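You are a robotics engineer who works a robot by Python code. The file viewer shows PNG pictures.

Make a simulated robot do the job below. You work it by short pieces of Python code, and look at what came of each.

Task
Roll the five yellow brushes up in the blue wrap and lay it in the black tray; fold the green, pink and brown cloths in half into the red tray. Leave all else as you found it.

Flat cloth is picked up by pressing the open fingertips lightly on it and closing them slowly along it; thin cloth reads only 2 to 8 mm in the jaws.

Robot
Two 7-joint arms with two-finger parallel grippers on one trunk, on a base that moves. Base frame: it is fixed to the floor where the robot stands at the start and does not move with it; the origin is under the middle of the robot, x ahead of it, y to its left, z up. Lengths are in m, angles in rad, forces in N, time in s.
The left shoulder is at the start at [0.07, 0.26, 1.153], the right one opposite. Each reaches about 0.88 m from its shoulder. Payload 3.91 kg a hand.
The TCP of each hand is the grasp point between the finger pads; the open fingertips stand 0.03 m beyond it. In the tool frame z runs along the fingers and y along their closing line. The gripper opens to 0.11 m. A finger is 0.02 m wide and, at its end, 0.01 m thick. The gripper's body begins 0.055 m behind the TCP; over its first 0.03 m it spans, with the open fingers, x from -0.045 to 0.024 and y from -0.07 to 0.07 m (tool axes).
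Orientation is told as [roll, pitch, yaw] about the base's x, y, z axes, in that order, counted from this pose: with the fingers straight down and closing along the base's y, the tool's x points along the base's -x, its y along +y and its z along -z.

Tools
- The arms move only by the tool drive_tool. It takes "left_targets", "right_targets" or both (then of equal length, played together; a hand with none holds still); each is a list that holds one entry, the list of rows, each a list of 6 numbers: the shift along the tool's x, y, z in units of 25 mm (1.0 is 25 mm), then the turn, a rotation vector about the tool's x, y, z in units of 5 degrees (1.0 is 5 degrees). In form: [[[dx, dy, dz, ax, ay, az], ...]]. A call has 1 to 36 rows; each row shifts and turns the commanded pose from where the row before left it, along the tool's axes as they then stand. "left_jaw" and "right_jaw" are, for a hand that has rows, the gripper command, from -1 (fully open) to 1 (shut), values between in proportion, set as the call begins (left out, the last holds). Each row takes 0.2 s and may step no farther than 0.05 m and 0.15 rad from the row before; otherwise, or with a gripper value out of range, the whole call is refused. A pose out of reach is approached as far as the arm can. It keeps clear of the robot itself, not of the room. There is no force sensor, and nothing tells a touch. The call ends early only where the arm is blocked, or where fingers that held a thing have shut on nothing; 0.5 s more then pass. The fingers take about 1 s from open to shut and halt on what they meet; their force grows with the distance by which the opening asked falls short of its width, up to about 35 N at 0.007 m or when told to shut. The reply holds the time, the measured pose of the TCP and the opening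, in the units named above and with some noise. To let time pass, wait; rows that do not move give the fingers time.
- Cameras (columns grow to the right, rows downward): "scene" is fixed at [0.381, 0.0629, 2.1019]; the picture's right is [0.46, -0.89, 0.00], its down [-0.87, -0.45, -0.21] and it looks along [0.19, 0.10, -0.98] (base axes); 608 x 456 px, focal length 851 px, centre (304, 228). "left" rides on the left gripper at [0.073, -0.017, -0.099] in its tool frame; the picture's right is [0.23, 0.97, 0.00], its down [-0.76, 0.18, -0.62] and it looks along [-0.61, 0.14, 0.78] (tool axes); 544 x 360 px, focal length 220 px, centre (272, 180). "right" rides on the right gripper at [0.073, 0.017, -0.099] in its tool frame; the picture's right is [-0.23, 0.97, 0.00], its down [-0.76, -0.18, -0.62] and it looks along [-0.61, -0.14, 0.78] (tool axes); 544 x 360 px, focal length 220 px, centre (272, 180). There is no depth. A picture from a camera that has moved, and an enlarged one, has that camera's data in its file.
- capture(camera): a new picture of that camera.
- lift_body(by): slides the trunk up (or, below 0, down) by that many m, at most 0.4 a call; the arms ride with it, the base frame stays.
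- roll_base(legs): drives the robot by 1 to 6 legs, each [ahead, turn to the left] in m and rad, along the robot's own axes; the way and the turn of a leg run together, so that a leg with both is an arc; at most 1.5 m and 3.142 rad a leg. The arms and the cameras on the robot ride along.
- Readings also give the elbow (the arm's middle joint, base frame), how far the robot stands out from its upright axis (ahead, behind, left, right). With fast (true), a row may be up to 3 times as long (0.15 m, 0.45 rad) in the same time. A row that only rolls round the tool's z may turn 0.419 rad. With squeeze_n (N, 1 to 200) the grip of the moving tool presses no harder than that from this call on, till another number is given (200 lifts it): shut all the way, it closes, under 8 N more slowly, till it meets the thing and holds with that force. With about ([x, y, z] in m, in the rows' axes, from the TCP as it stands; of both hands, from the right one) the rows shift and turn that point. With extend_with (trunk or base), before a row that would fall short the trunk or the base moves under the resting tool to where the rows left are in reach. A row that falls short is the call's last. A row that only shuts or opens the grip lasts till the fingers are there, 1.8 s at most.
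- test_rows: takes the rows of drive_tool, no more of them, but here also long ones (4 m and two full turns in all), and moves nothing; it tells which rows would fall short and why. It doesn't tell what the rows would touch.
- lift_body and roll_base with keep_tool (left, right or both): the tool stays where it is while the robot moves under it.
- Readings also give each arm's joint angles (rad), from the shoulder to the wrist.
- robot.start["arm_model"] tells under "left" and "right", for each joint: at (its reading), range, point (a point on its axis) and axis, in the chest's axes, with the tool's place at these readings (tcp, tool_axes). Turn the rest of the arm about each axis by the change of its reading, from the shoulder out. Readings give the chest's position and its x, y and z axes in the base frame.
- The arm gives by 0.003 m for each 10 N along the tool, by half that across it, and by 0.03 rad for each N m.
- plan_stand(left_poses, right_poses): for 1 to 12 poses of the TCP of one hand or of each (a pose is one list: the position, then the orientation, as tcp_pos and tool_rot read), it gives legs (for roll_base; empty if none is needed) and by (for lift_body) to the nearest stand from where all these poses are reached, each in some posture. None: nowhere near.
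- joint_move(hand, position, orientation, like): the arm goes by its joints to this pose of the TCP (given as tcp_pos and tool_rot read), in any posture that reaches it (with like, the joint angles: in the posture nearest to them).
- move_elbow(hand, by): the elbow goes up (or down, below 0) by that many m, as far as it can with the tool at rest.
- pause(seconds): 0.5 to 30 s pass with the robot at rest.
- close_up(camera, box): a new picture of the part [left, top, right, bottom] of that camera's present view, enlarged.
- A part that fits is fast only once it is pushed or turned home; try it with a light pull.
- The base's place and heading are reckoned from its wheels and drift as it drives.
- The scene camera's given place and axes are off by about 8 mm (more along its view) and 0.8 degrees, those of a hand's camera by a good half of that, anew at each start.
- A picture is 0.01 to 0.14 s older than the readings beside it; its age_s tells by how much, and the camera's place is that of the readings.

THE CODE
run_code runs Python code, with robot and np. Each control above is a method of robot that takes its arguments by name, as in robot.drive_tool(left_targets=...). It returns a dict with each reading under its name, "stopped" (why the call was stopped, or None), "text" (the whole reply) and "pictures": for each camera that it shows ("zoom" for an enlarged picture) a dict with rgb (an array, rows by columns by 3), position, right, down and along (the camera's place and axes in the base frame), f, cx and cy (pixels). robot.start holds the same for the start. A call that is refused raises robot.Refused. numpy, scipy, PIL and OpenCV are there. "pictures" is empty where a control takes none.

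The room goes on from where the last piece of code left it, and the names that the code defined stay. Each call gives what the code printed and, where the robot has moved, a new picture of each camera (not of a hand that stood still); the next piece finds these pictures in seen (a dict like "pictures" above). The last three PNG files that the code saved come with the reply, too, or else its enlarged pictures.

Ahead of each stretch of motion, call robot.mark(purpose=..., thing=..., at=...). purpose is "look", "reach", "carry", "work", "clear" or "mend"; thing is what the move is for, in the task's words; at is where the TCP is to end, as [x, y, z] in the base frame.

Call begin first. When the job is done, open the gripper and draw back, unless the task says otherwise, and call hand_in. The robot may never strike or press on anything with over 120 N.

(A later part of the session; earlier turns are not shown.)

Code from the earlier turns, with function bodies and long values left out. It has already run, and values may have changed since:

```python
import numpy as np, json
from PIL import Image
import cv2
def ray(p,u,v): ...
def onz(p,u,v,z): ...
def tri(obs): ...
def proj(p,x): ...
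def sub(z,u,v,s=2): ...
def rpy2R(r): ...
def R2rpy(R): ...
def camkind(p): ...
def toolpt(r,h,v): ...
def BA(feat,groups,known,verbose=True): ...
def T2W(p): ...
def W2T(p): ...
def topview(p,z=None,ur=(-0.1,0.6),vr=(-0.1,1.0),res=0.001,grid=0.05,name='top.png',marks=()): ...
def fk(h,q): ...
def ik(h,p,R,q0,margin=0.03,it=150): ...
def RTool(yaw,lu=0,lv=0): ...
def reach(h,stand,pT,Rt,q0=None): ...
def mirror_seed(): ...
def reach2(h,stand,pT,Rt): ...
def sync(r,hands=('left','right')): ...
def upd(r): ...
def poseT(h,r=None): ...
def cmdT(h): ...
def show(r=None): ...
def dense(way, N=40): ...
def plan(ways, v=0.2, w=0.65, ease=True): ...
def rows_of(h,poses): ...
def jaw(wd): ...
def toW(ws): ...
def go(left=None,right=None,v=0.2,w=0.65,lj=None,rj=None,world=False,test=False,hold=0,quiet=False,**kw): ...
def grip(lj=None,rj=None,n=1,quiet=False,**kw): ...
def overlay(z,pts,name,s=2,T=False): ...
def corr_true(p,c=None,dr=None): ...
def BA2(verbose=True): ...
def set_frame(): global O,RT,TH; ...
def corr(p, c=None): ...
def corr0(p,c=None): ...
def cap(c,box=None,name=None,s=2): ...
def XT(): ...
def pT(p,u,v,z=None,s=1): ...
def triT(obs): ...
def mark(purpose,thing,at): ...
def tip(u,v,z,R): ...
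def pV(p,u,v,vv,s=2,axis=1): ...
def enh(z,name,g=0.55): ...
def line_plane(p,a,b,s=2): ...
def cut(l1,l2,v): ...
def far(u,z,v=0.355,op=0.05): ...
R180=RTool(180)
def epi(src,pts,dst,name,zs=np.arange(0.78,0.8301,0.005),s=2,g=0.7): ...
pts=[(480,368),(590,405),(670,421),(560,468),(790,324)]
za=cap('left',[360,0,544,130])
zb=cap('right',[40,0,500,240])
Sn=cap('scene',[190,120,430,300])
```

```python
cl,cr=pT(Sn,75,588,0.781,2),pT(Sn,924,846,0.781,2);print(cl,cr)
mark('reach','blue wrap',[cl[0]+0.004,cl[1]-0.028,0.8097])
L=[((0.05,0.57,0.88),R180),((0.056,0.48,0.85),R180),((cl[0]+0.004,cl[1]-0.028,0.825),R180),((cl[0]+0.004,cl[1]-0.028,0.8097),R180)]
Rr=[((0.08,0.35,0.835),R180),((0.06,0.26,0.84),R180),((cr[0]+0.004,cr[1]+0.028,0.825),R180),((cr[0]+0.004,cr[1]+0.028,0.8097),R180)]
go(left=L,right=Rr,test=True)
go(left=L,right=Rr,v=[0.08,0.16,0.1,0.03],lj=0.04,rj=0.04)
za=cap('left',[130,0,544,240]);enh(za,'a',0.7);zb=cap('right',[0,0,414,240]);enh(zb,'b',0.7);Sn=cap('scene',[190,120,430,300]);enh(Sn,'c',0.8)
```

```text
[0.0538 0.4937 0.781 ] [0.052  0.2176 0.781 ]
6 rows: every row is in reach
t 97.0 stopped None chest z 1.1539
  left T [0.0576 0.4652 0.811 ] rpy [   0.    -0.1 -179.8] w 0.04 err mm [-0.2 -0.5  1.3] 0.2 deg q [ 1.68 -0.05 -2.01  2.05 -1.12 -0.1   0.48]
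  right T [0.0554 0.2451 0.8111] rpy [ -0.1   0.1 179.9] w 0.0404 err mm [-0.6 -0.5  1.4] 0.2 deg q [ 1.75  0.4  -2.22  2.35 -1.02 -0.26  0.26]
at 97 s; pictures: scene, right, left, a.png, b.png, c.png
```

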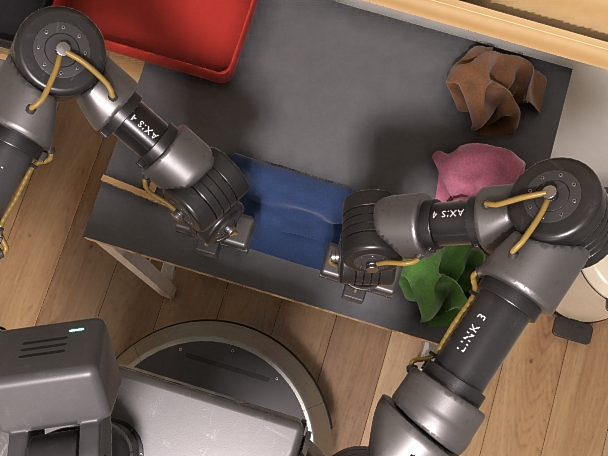

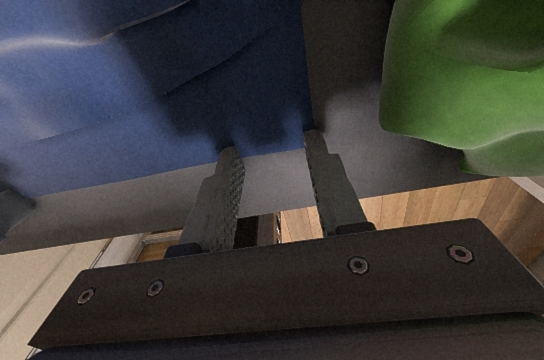

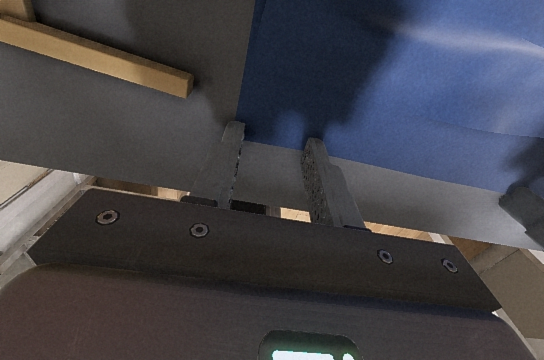

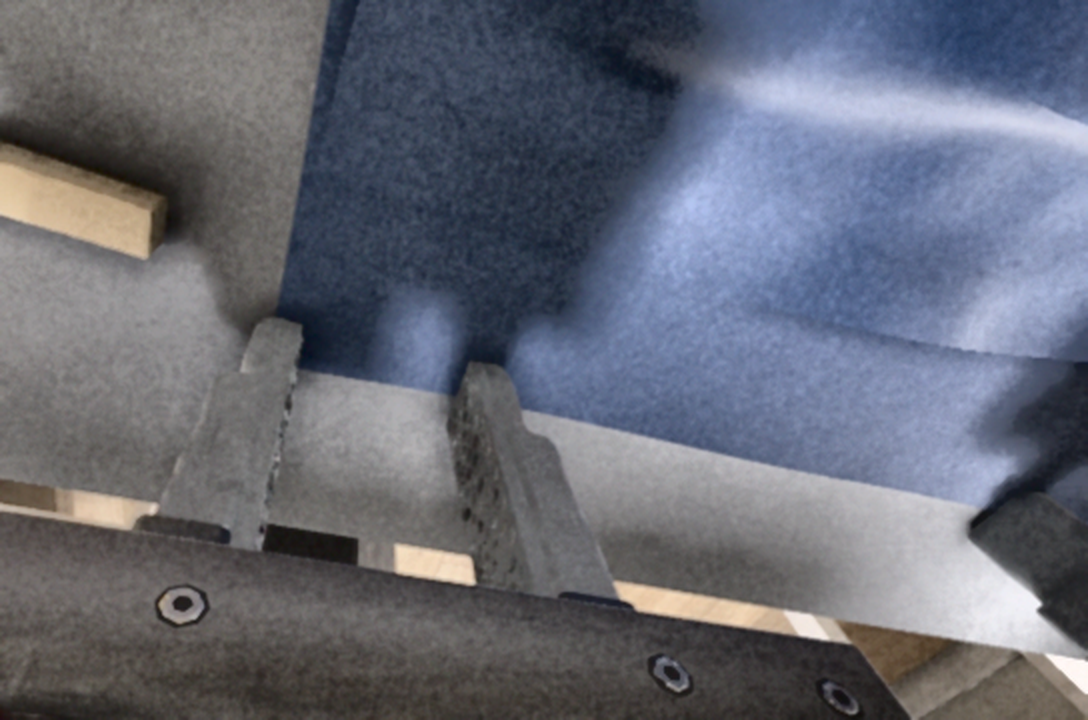

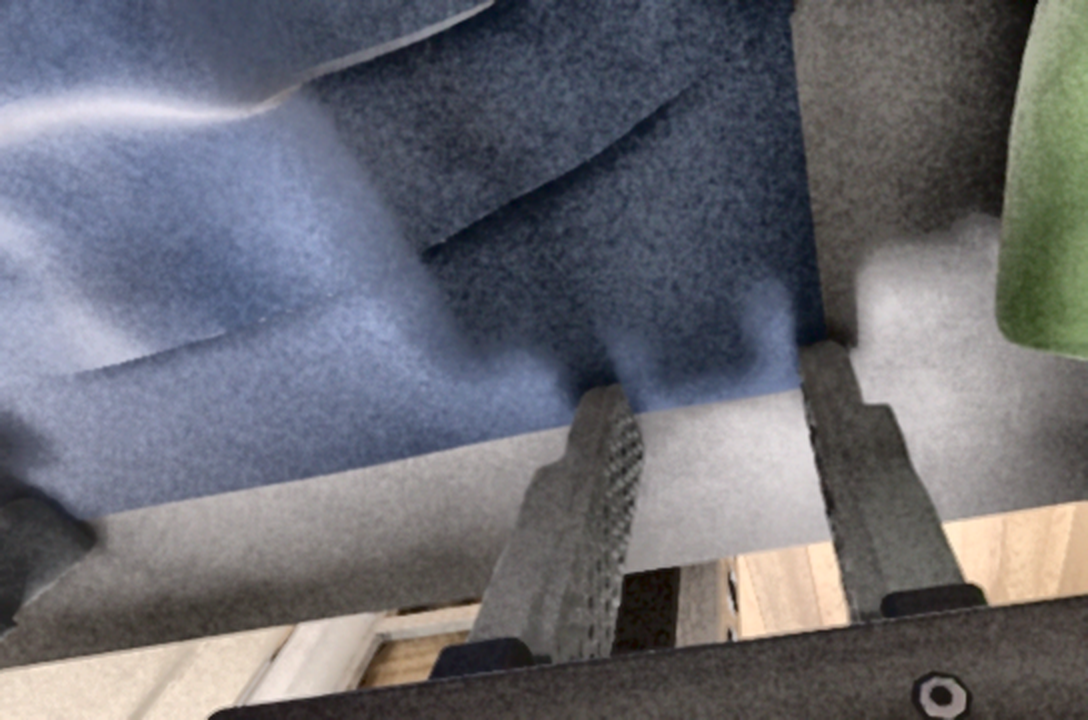

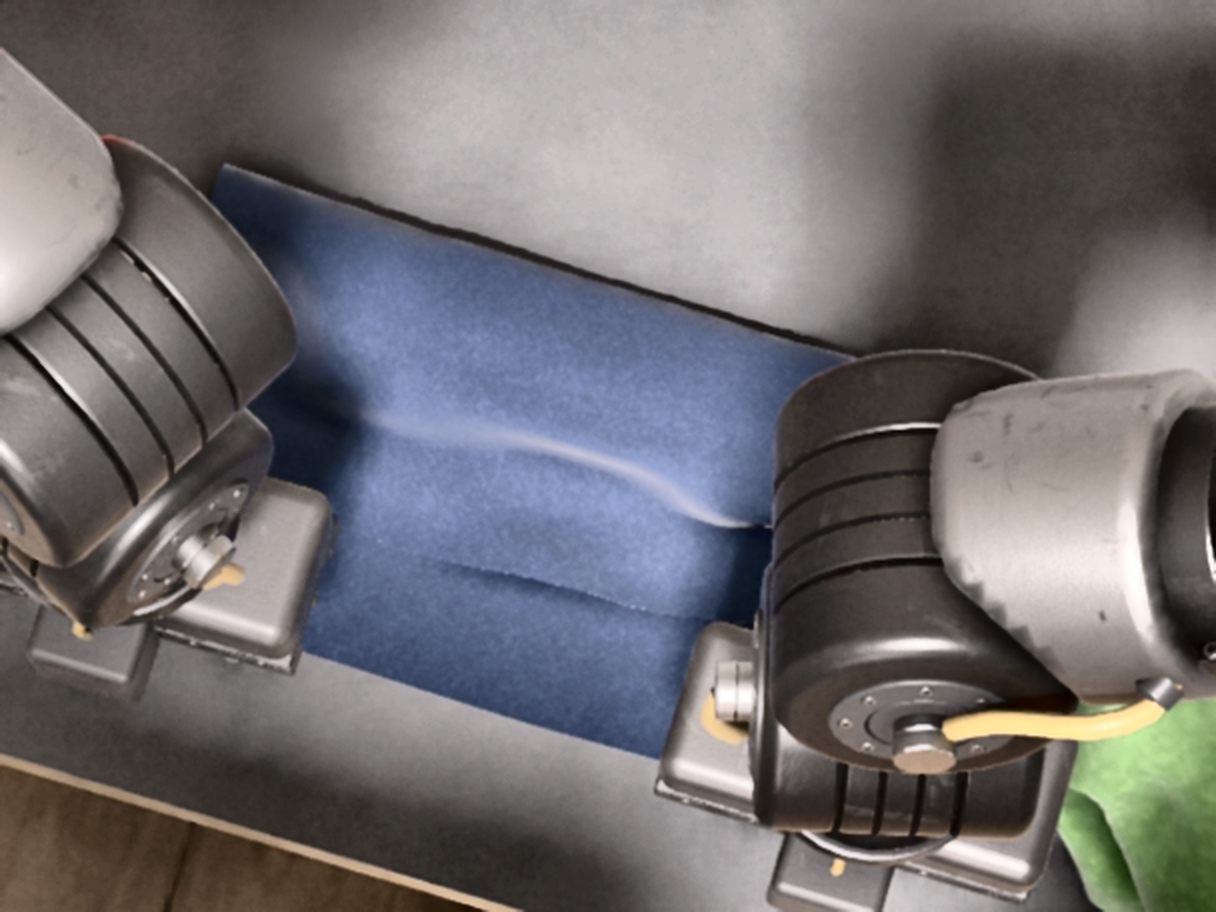

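```python
mark('work','blue wrap',[0.058,0.45,0.8097])
pl_,pr_=cmdT('left')[0],cmdT('right')[0]
go(left=[(pl_+[0,-0.016,0],R180)],right=[(pr_+[0,0.016,0],R180)],v=0.009,lj=0,rj=0,squeeze_n=7.5,hold=4)
za=cap('left',[130,0,544,240]);enh(za,'a',0.7);zb=cap('right',[0,0,414,240]);enh(zb,'b',0.7)
```

```text
t 99.9 stopped None chest z 1.1537
  left T [0.0574 0.4497 0.8112] rpy [ -0.2   0.  179.9] w 0.002 err mm [-0.5 -0.   1.5] 0.3 deg q [ 1.68 -0.09 -2.    2.02 -1.13 -0.09  0.49]
  right T [0.0558 0.2618 0.8111] rpy [  0.    0.3 179.9] w 0.0074 err mm [-0.2  0.2  1.4] 0.3 deg q [ 1.75  0.35 -2.2   2.34 -1.03 -0.26  0.3 ]
at 100 s; pictures: scene, right, left, a.png, b.png
```

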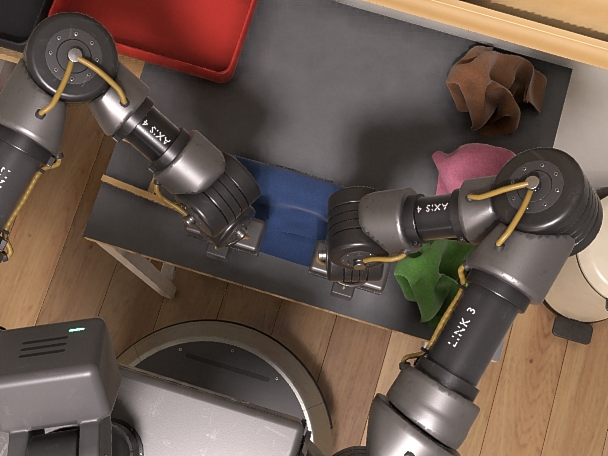

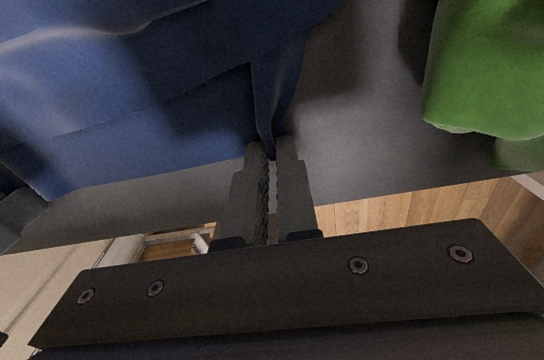

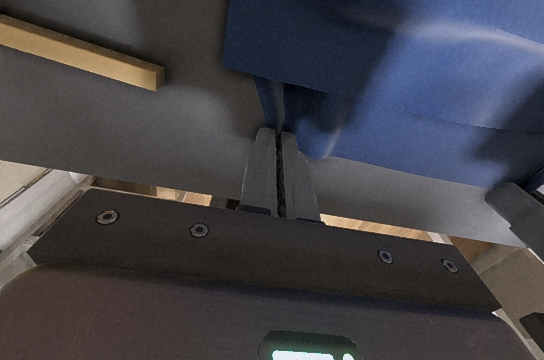

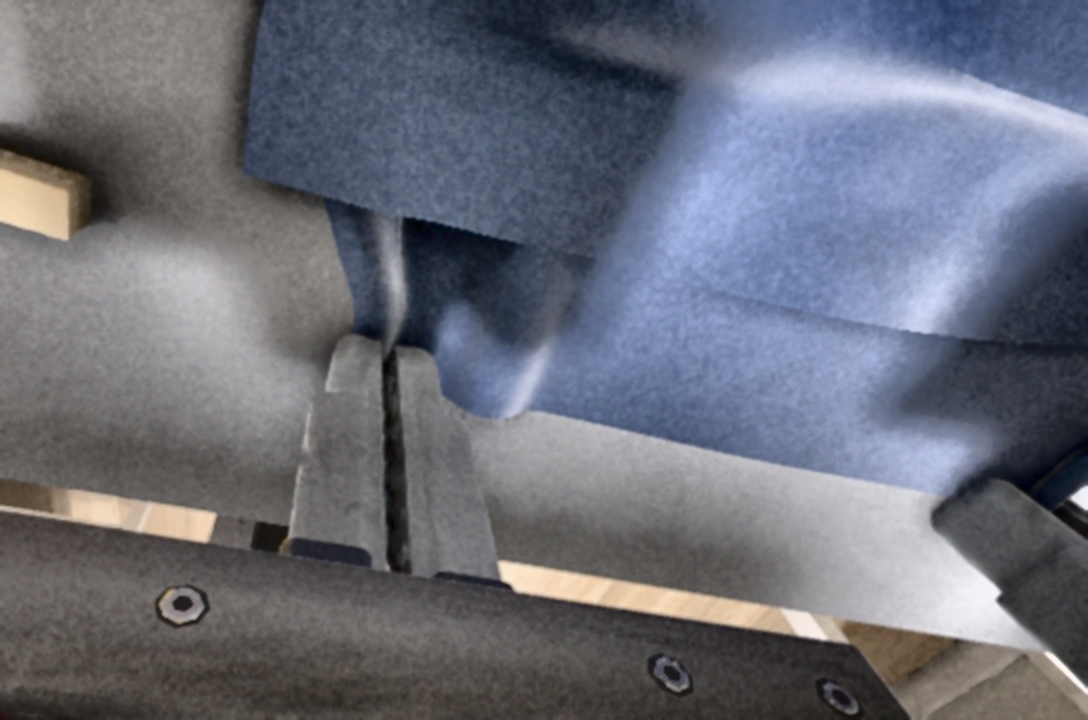

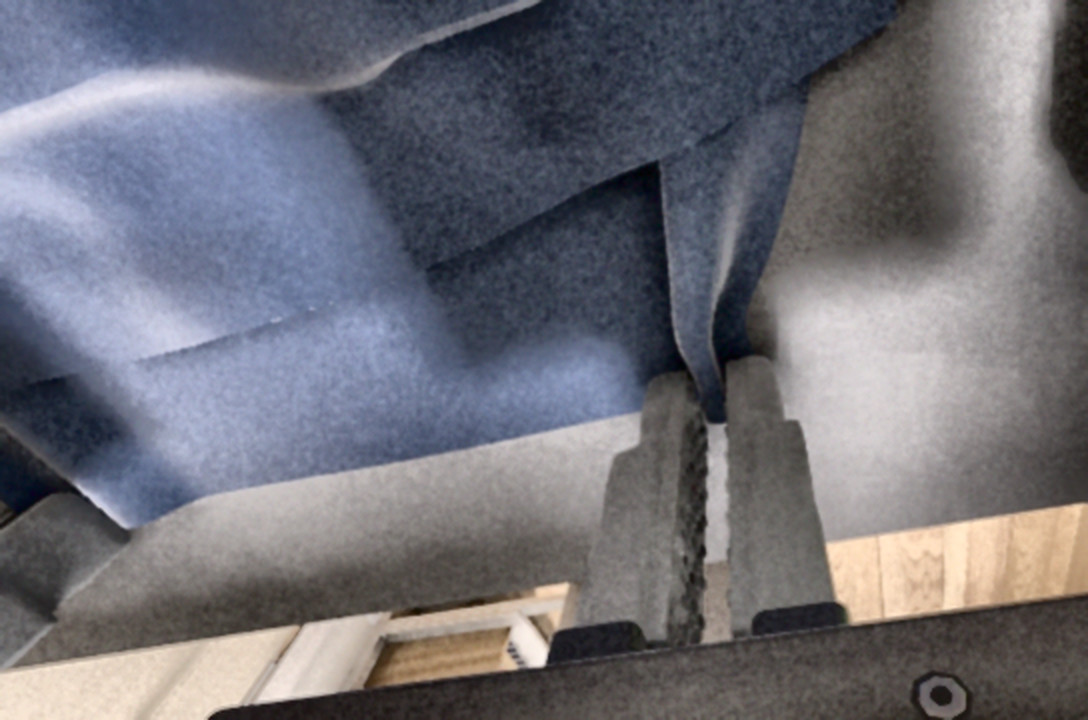

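```python
vl,vr=0.454,0.258
def both(pts,vl_=None,vr_=None):
    return dict(left=[tip(u+0.001,vl_ or vl,z,RTool(180,a)) for u,z,a in pts],right=[tip(u-0.001,vr_ or vr,z,RTool(180,a)) for u,z,a in pts])
mark('work','blue wrap',[0.095,0.454,0.90])
go(**both([(0.060,0.80,0),(0.072,0.828,0),(0.088,0.85,0),(0.092,0.872,0)]),v=0.05,lj=0,rj=0,squeeze_n=15)
za=cap('left',[130,0,544,240]);enh(za,'a',0.7);zb=cap('right',[0,0,414,240]);enh(zb,'b',0.7);Sn=cap('scene',[190,120,430,300]);enh(Sn,'c',0.8)
```

```text
t 102.6 stopped None chest z 1.1526
  left T [0.0925 0.454  0.9029] rpy [ -0.2  -0.1 179.9] w 0.0018 err mm [-0.5  0.   0.9] 0.3 deg q [ 1.87 -0.01 -1.88  2.02 -1.17  0.15  0.43]
  right T [0.0904 0.2584 0.902 ] rpy [  0.1   0.  179.9] w 0.0018 err mm [-0.6  0.4  0. ] 0.1 deg q [ 1.99  0.42 -2.11  2.33 -1.05  0.04  0.25]
at 103 s; pictures: scene, right, left, a.png, b.png, c.png
```

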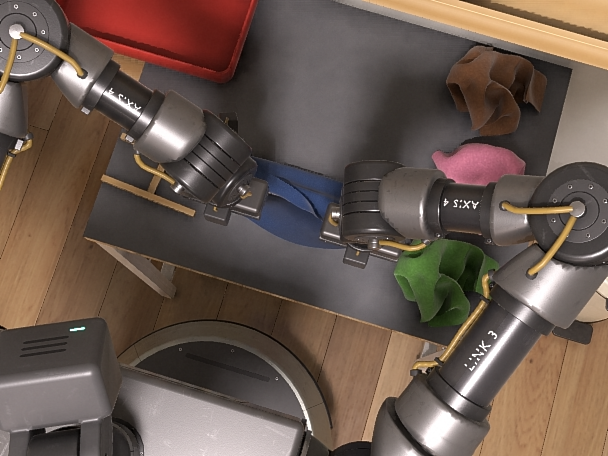

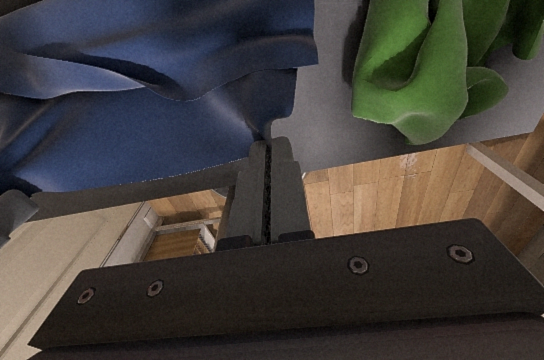

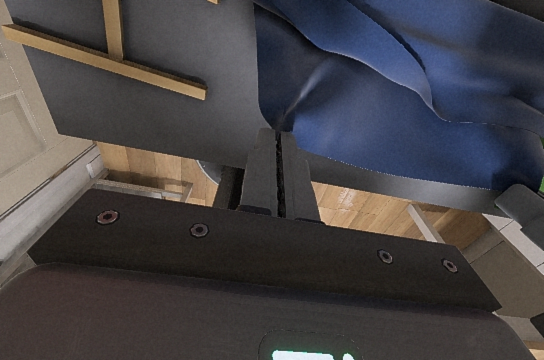

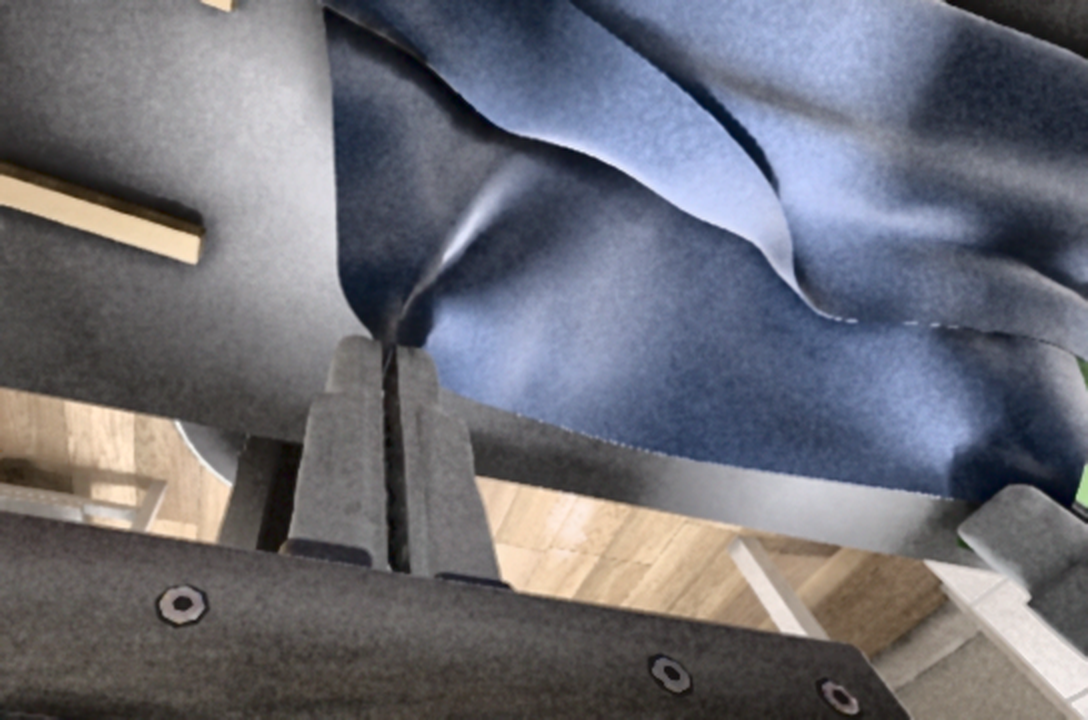

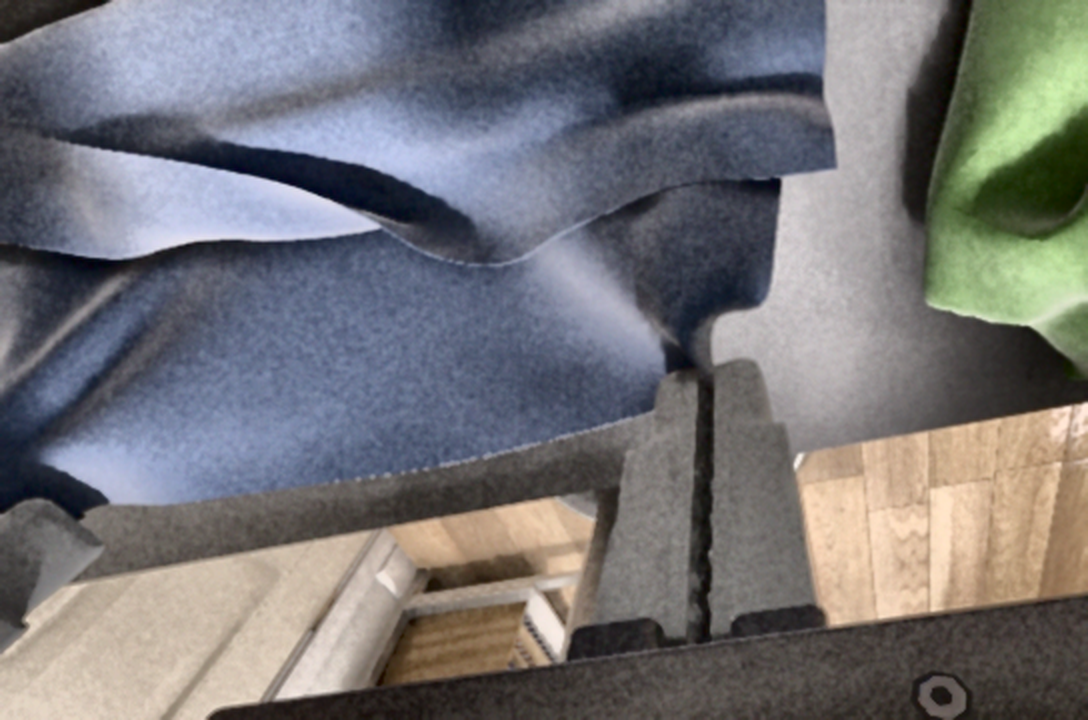

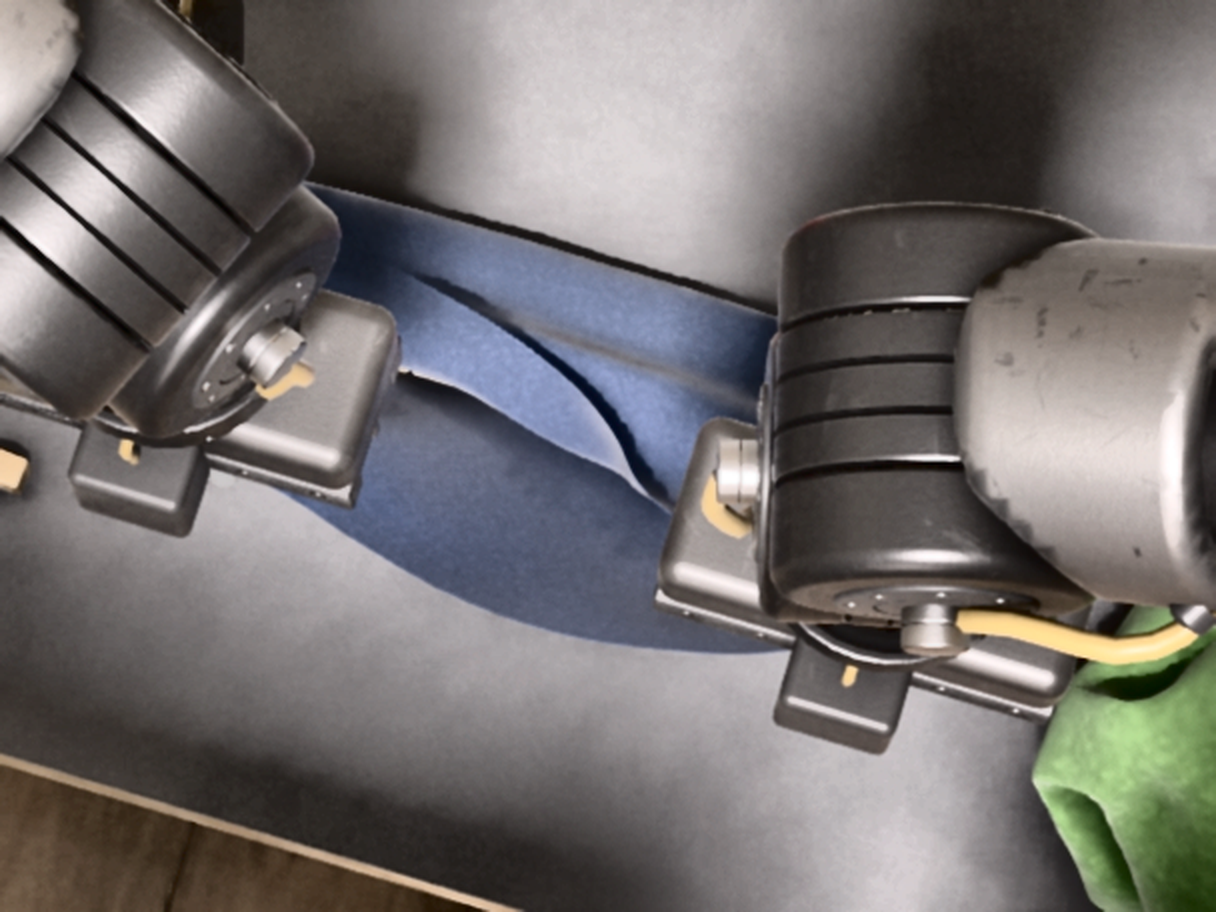

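```python
topview(Sn,z=0.795,ur=(0.02,0.26),vr=(0.18,0.52),res=0.0003,grid=0.02)
pts=[(420,278),(520,335),(590,390),(640,485),(470,393),(560,440),(600,350)]
epi(Sn,pts,za,'a',zs=np.arange(0.78,0.8401,0.005));epi(Sn,pts+[(560,638)],zb,'b',zs=np.arange(0.78,0.8801,0.01))
```

```text
at 103 s; pictures: top.png, a.png, b.png
```

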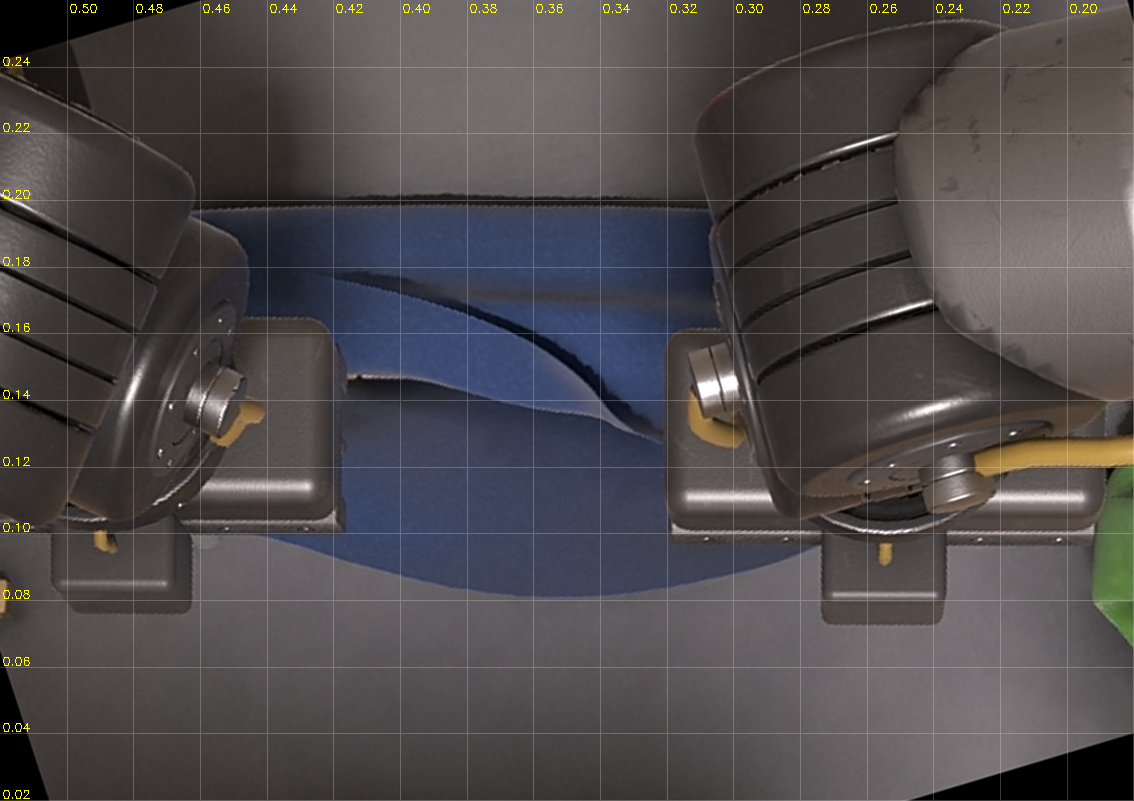

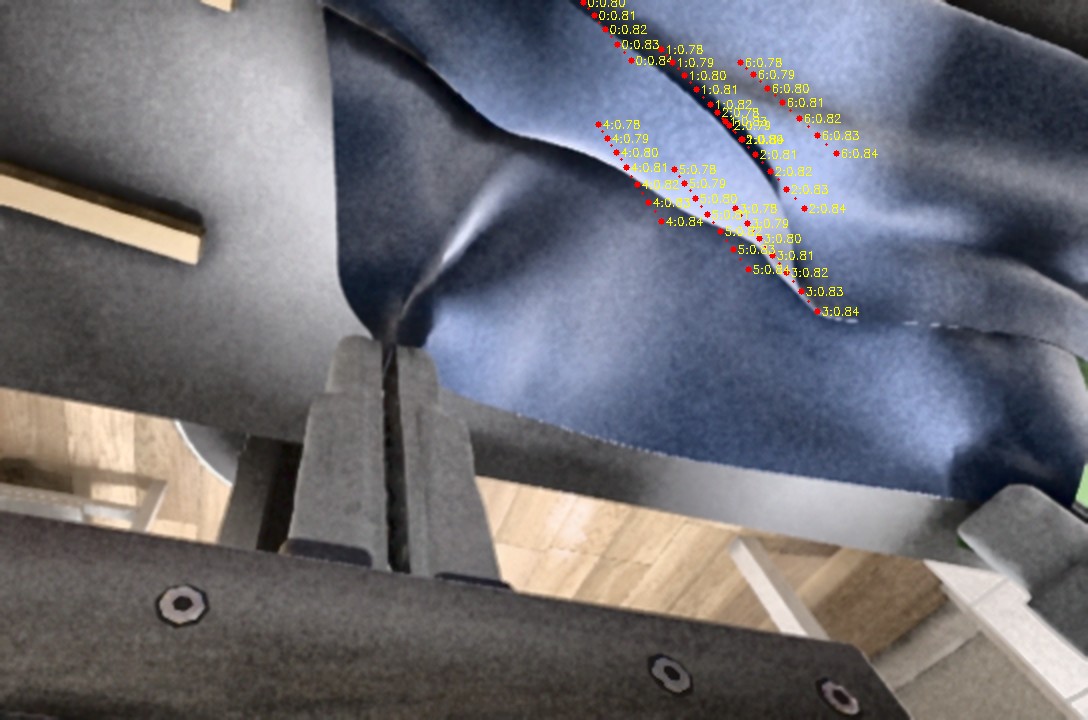

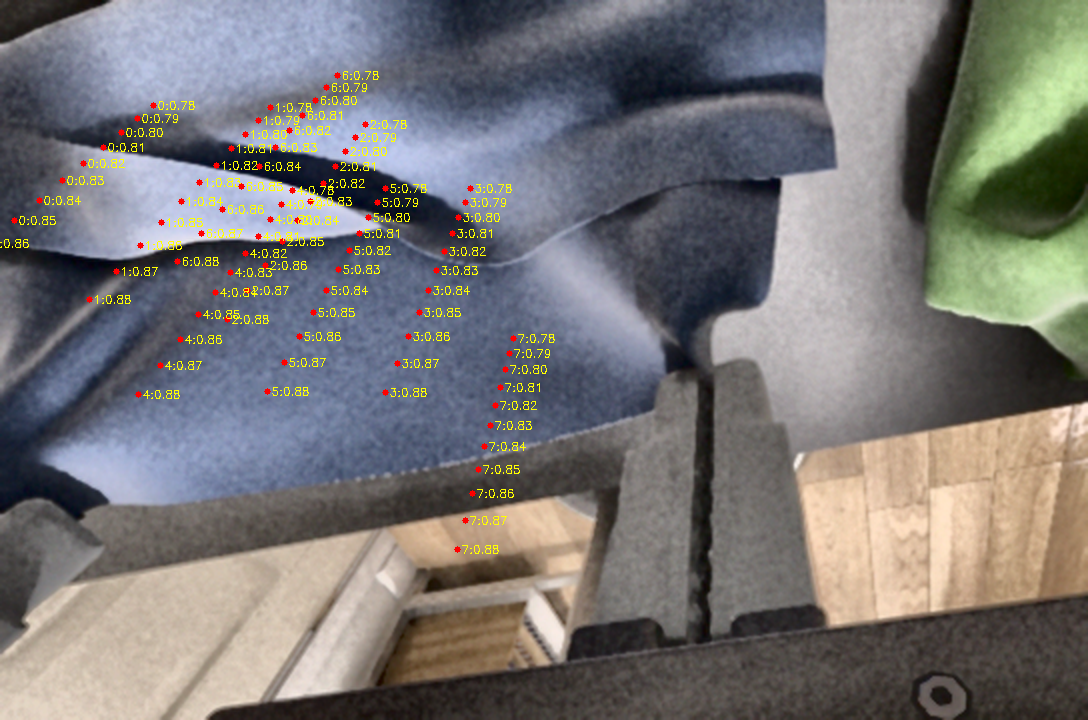

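```python
vl,vr=0.459,0.253
mark('work','blue wrap',[0.115,0.459,0.94])
go(**both([(0.102,0.888,0),(0.118,0.91,0)]),v=0.035)
za=cap('left',[130,0,544,240]);enh(za,'a',0.7);zb=cap('right',[0,0,414,240]);enh(zb,'b',0.7);Sn=cap('scene',[190,120,430,300]);topview(Sn,z=0.795,ur=(0.02,0.26),vr=(0.18,0.52),res=0.0003,grid=0.02)
```

```text
t 104.9 stopped None chest z 1.1525
  left T [0.1185 0.4581 0.9411] rpy [ -0.2   0.  179.9] w 0.0018 err mm [-0.5 -0.9  1.1] 0.3 deg q [ 1.94  0.03 -1.85  1.95 -1.19  0.25  0.34]
  right T [0.1163 0.2529 0.9403] rpy [  0.1   0.1 179.9] w 0.0018 err mm [-0.7 -0.1  0.3] 0.2 deg q [ 2.07  0.46 -2.08  2.26 -1.08  0.18  0.16]
at 106 s; pictures: scene, right, left, a.png, b.png, top.png
```

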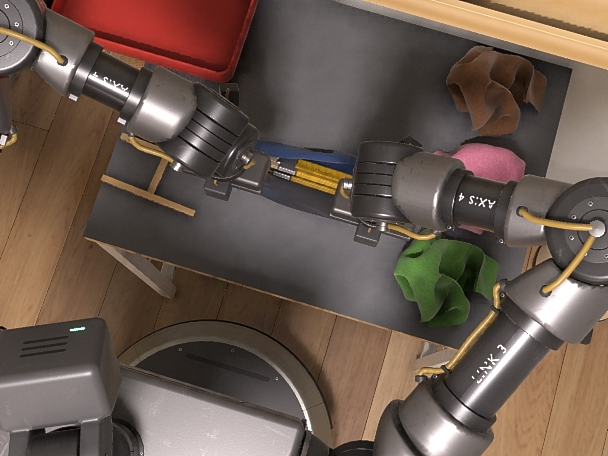

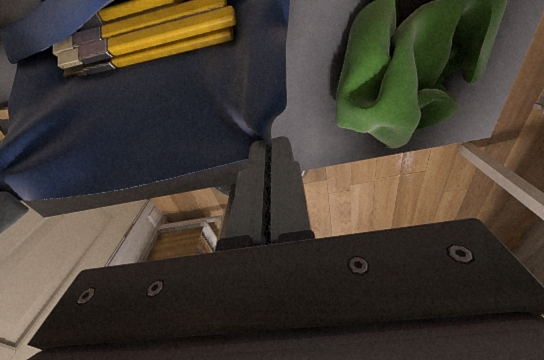

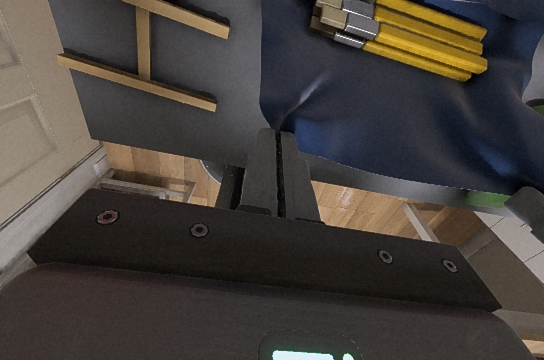

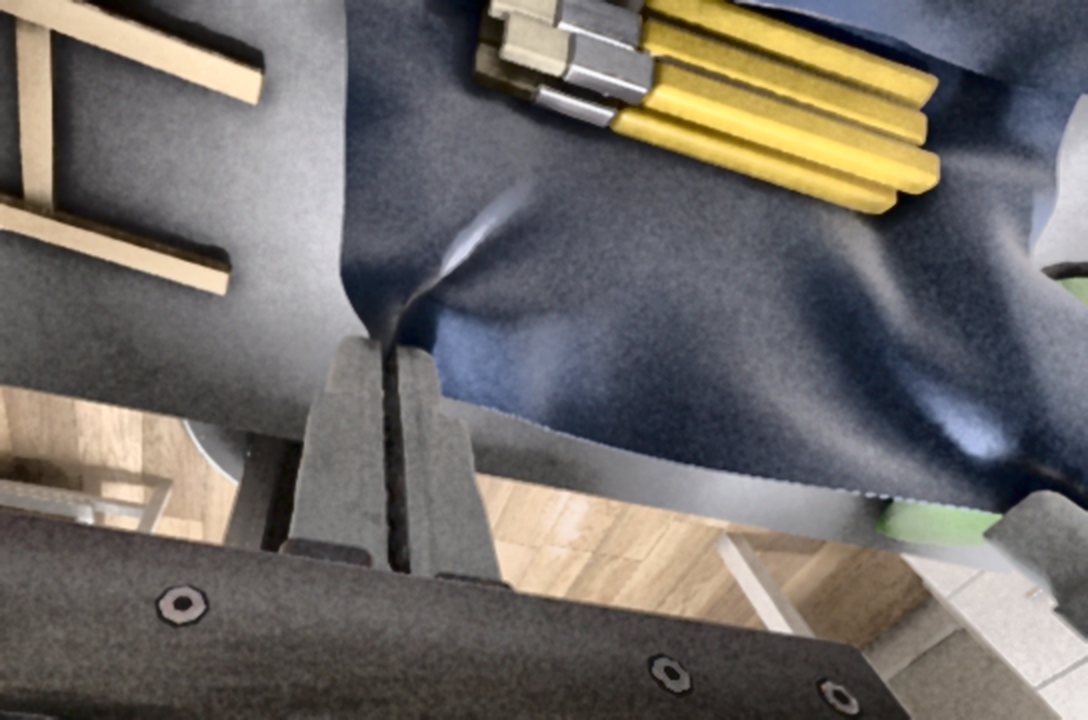

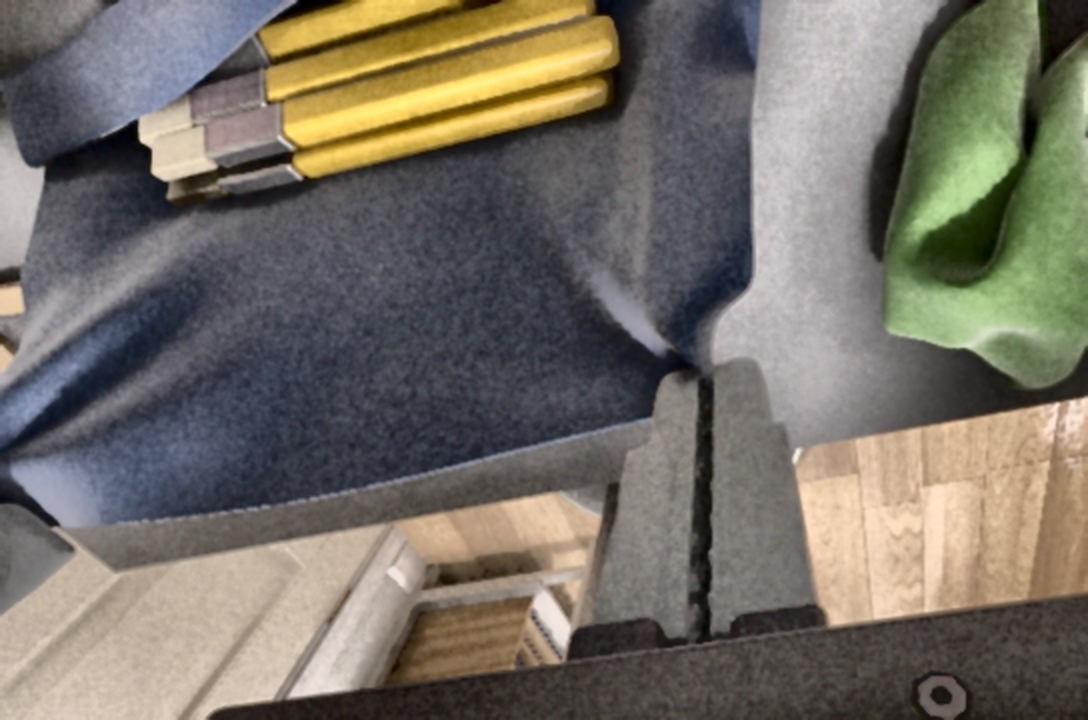

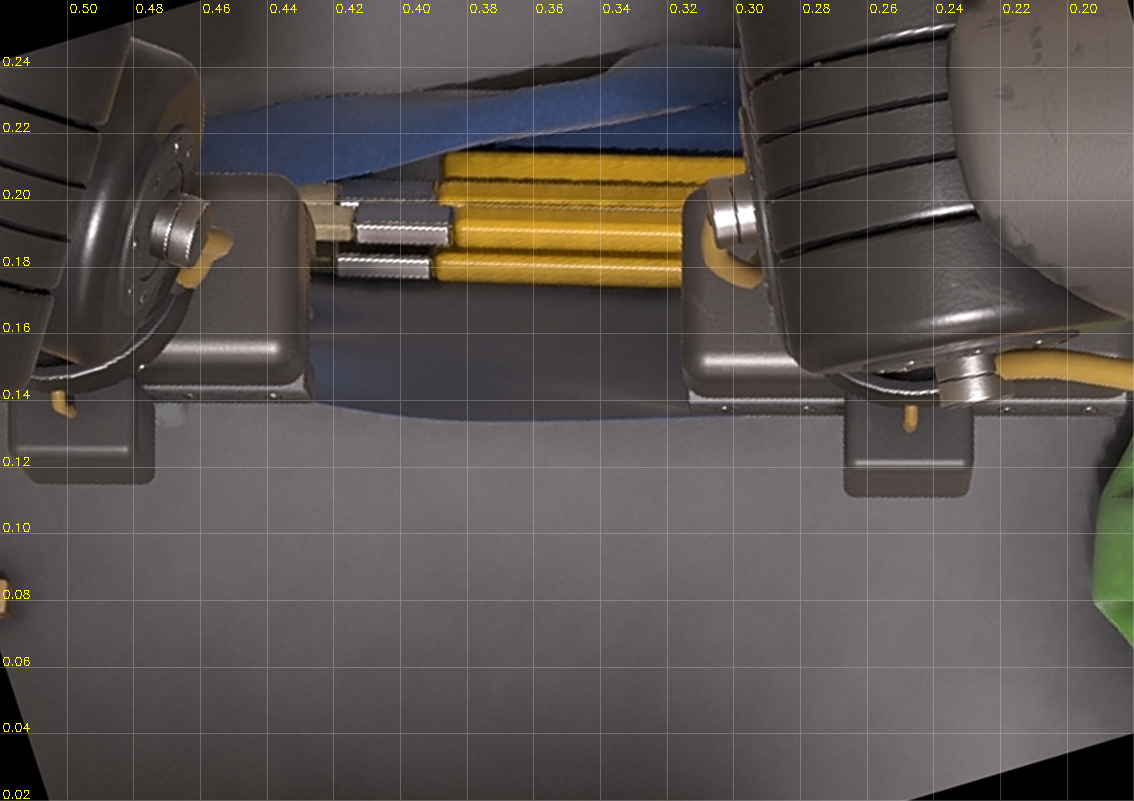

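```python
mark('mend','blue wrap',[0.048,0.459,0.815])
go(**both([(0.09,0.888,0),(0.062,0.845,0),(0.05,0.81,0),(0.047,0.785,0)]),v=0.07)
grip(lj=0.04,rj=0.04,squeeze_n=200,quiet=True)
mark('reach','blue wrap',[0.22,0.47,0.86])
go(left=[((0.055,0.462,0.85),R180),((0.11,0.50,0.885),R180)],right=[((0.053,0.251,0.85),R180),((0.11,0.225,0.895),R180)],v=0.14)
za=cap('left',[130,0,544,240]);zb=cap('right',[0,0,414,240]);Sn=cap('scene',[190,100,430,280]);enh(Sn,'c',0.8);topview(Sn,z=0.785,ur=(0.02,0.30),vr=(0.18,0.52),res=0.0003,grid=0.02)
```

```text
t 108.4 stopped None chest z 1.154
  left T [0.0468 0.4594 0.8158] rpy [ -0.2   0.  179.9] w 0.0018 err mm [-1.2  0.4  0.8] 0.3 deg q [ 1.68 -0.08 -2.    2.08 -1.14 -0.1   0.53]
  right T [0.0455 0.2537 0.8169] rpy [  0.    0.3 179.9] w 0.0018 err mm [-0.5  0.7  1.9] 0.3 deg q [ 1.76  0.36 -2.2   2.39 -1.04 -0.28  0.33]
t 110.8 stopped None chest z 1.1526
  left T [0.1098 0.4993 0.8856] rpy [ -0.1  -0.1 179.9] w 0.0398 err mm [-0.2 -0.7  0.6] 0.2 deg q [ 1.85  0.1  -1.94  2.05 -1.15  0.09  0.34]
  right T [0.1095 0.2248 0.8954] rpy [  0.1   0.  179.9] w 0.0398 err mm [-0.5 -0.2  0.4] 0.1 deg q [ 1.98  0.51 -2.16  2.28 -1.06  0.04  0.1 ]
at 111 s; pictures: scene, right, left, c.png, top.png
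```

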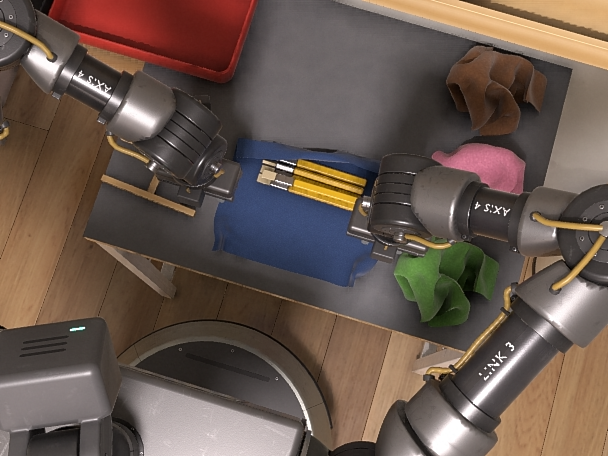

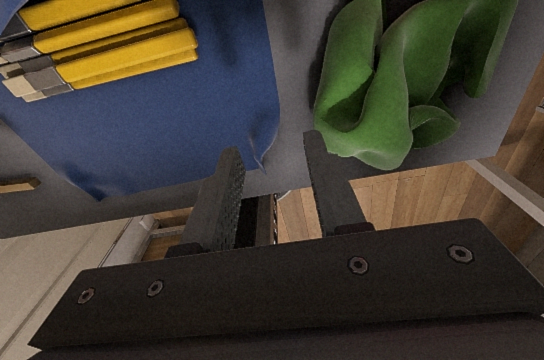

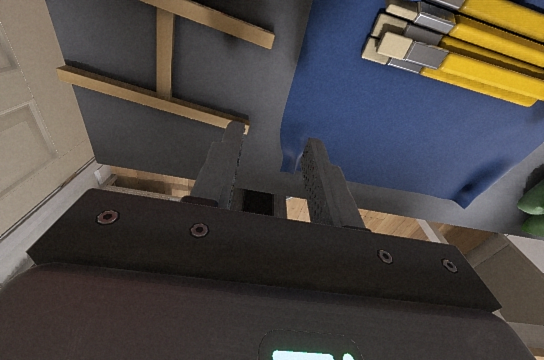

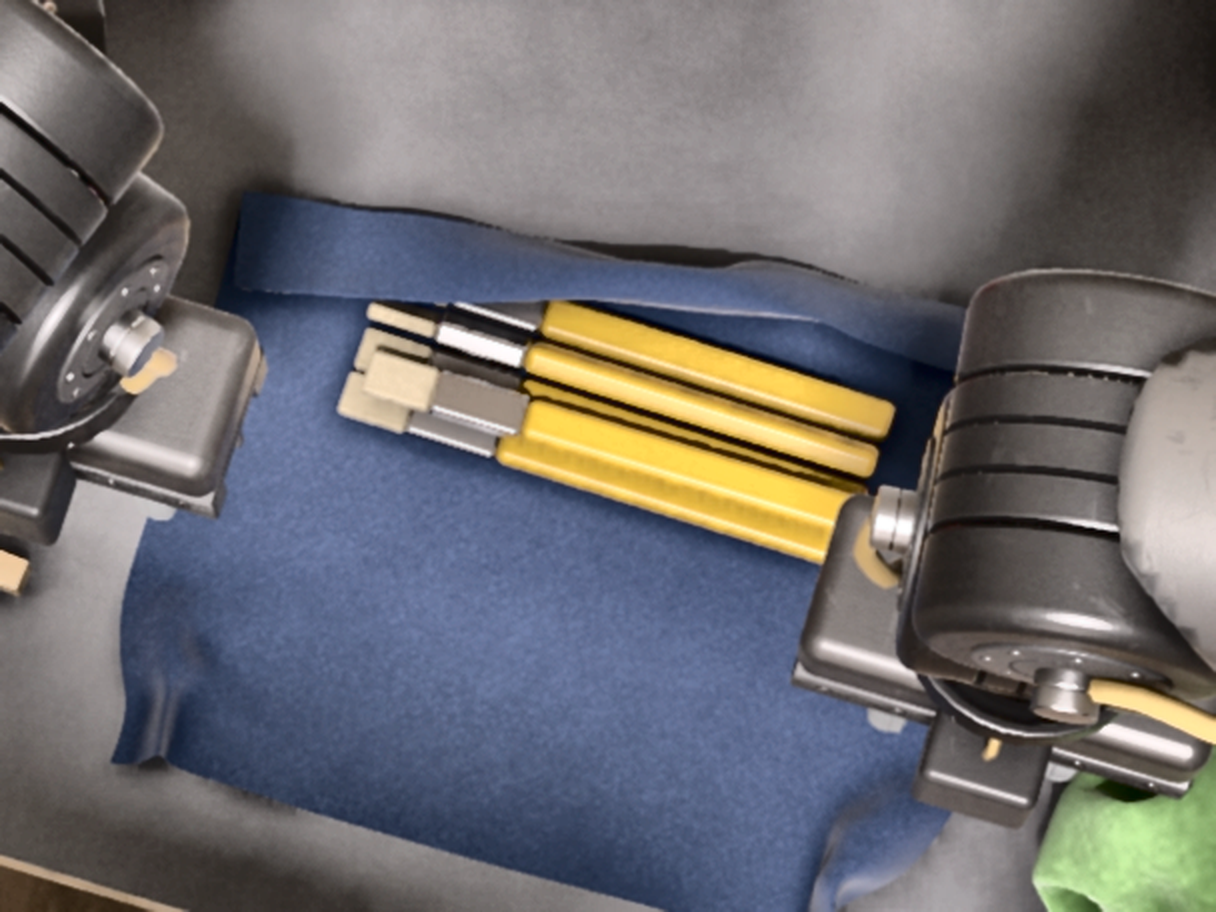

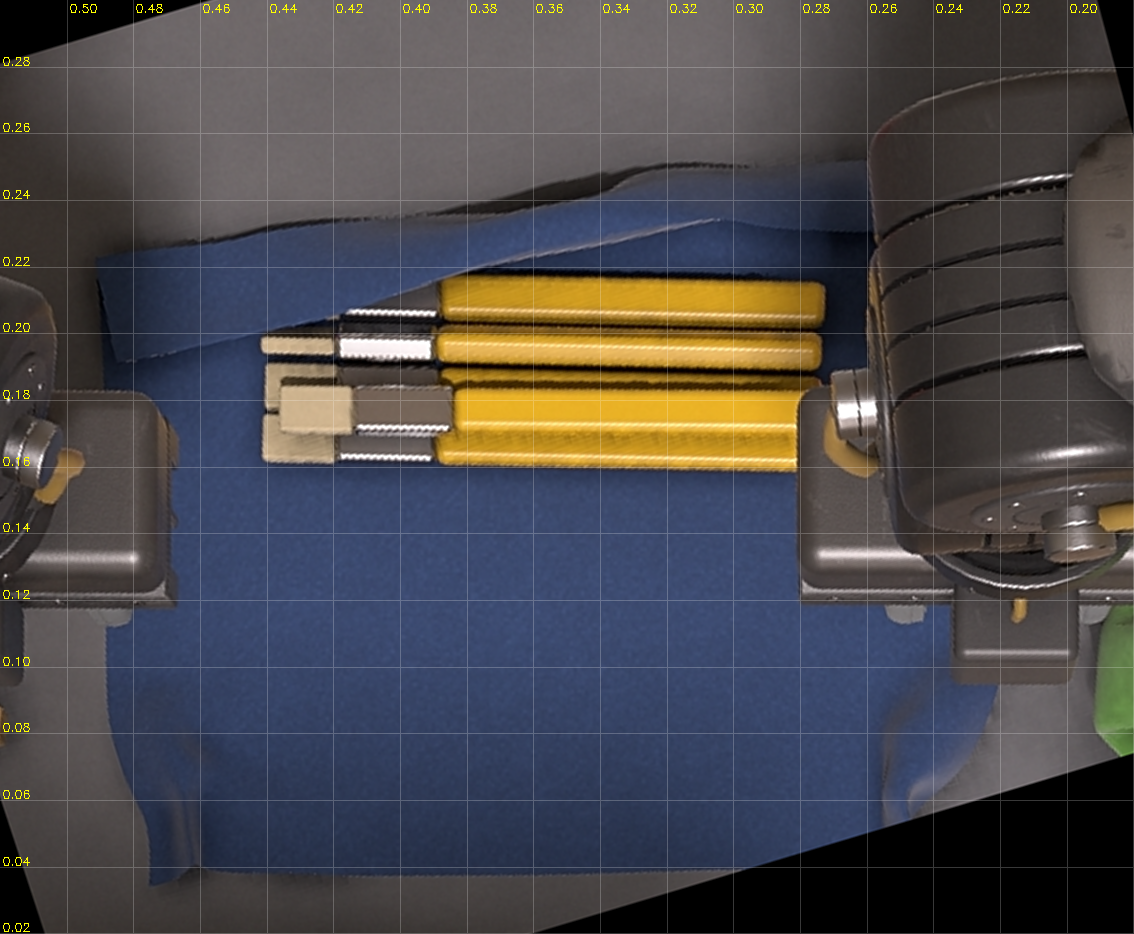

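```python
mark('reach','blue wrap',[0.21,0.475,0.85])
go(left=[((0.215,0.485,0.862),R180)],right=[((0.235,0.245,0.872),R180)],v=0.14)
za=cap('left',[190,0,490,200]);enh(za,'a',0.7);zb=cap('right',[50,0,350,200]);enh(zb,'b',0.7);Sn=cap('scene',[220,110,420,260]);enh(Sn,'c',0.8)
```

```text
t 112.4 stopped None chest z 1.1532
  left T [0.2145 0.4847 0.8624] rpy [ -0.2  -0.1 179.9] w 0.0398 err mm [-0.5 -0.3  0.4] 0.3 deg q [ 1.78  0.04 -2.03  1.59 -1.12  0.21 -0.03]
  right T [0.2347 0.2446 0.8717] rpy [   0.1   -0.1 -179.9] w 0.0398 err mm [-0.3 -0.4 -0.3] 0.2 deg q [ 1.88  0.37 -2.19  1.74 -1.03  0.21 -0.24]
at 112 s; pictures: scene, right, left, a.png, b.png, c.png
```

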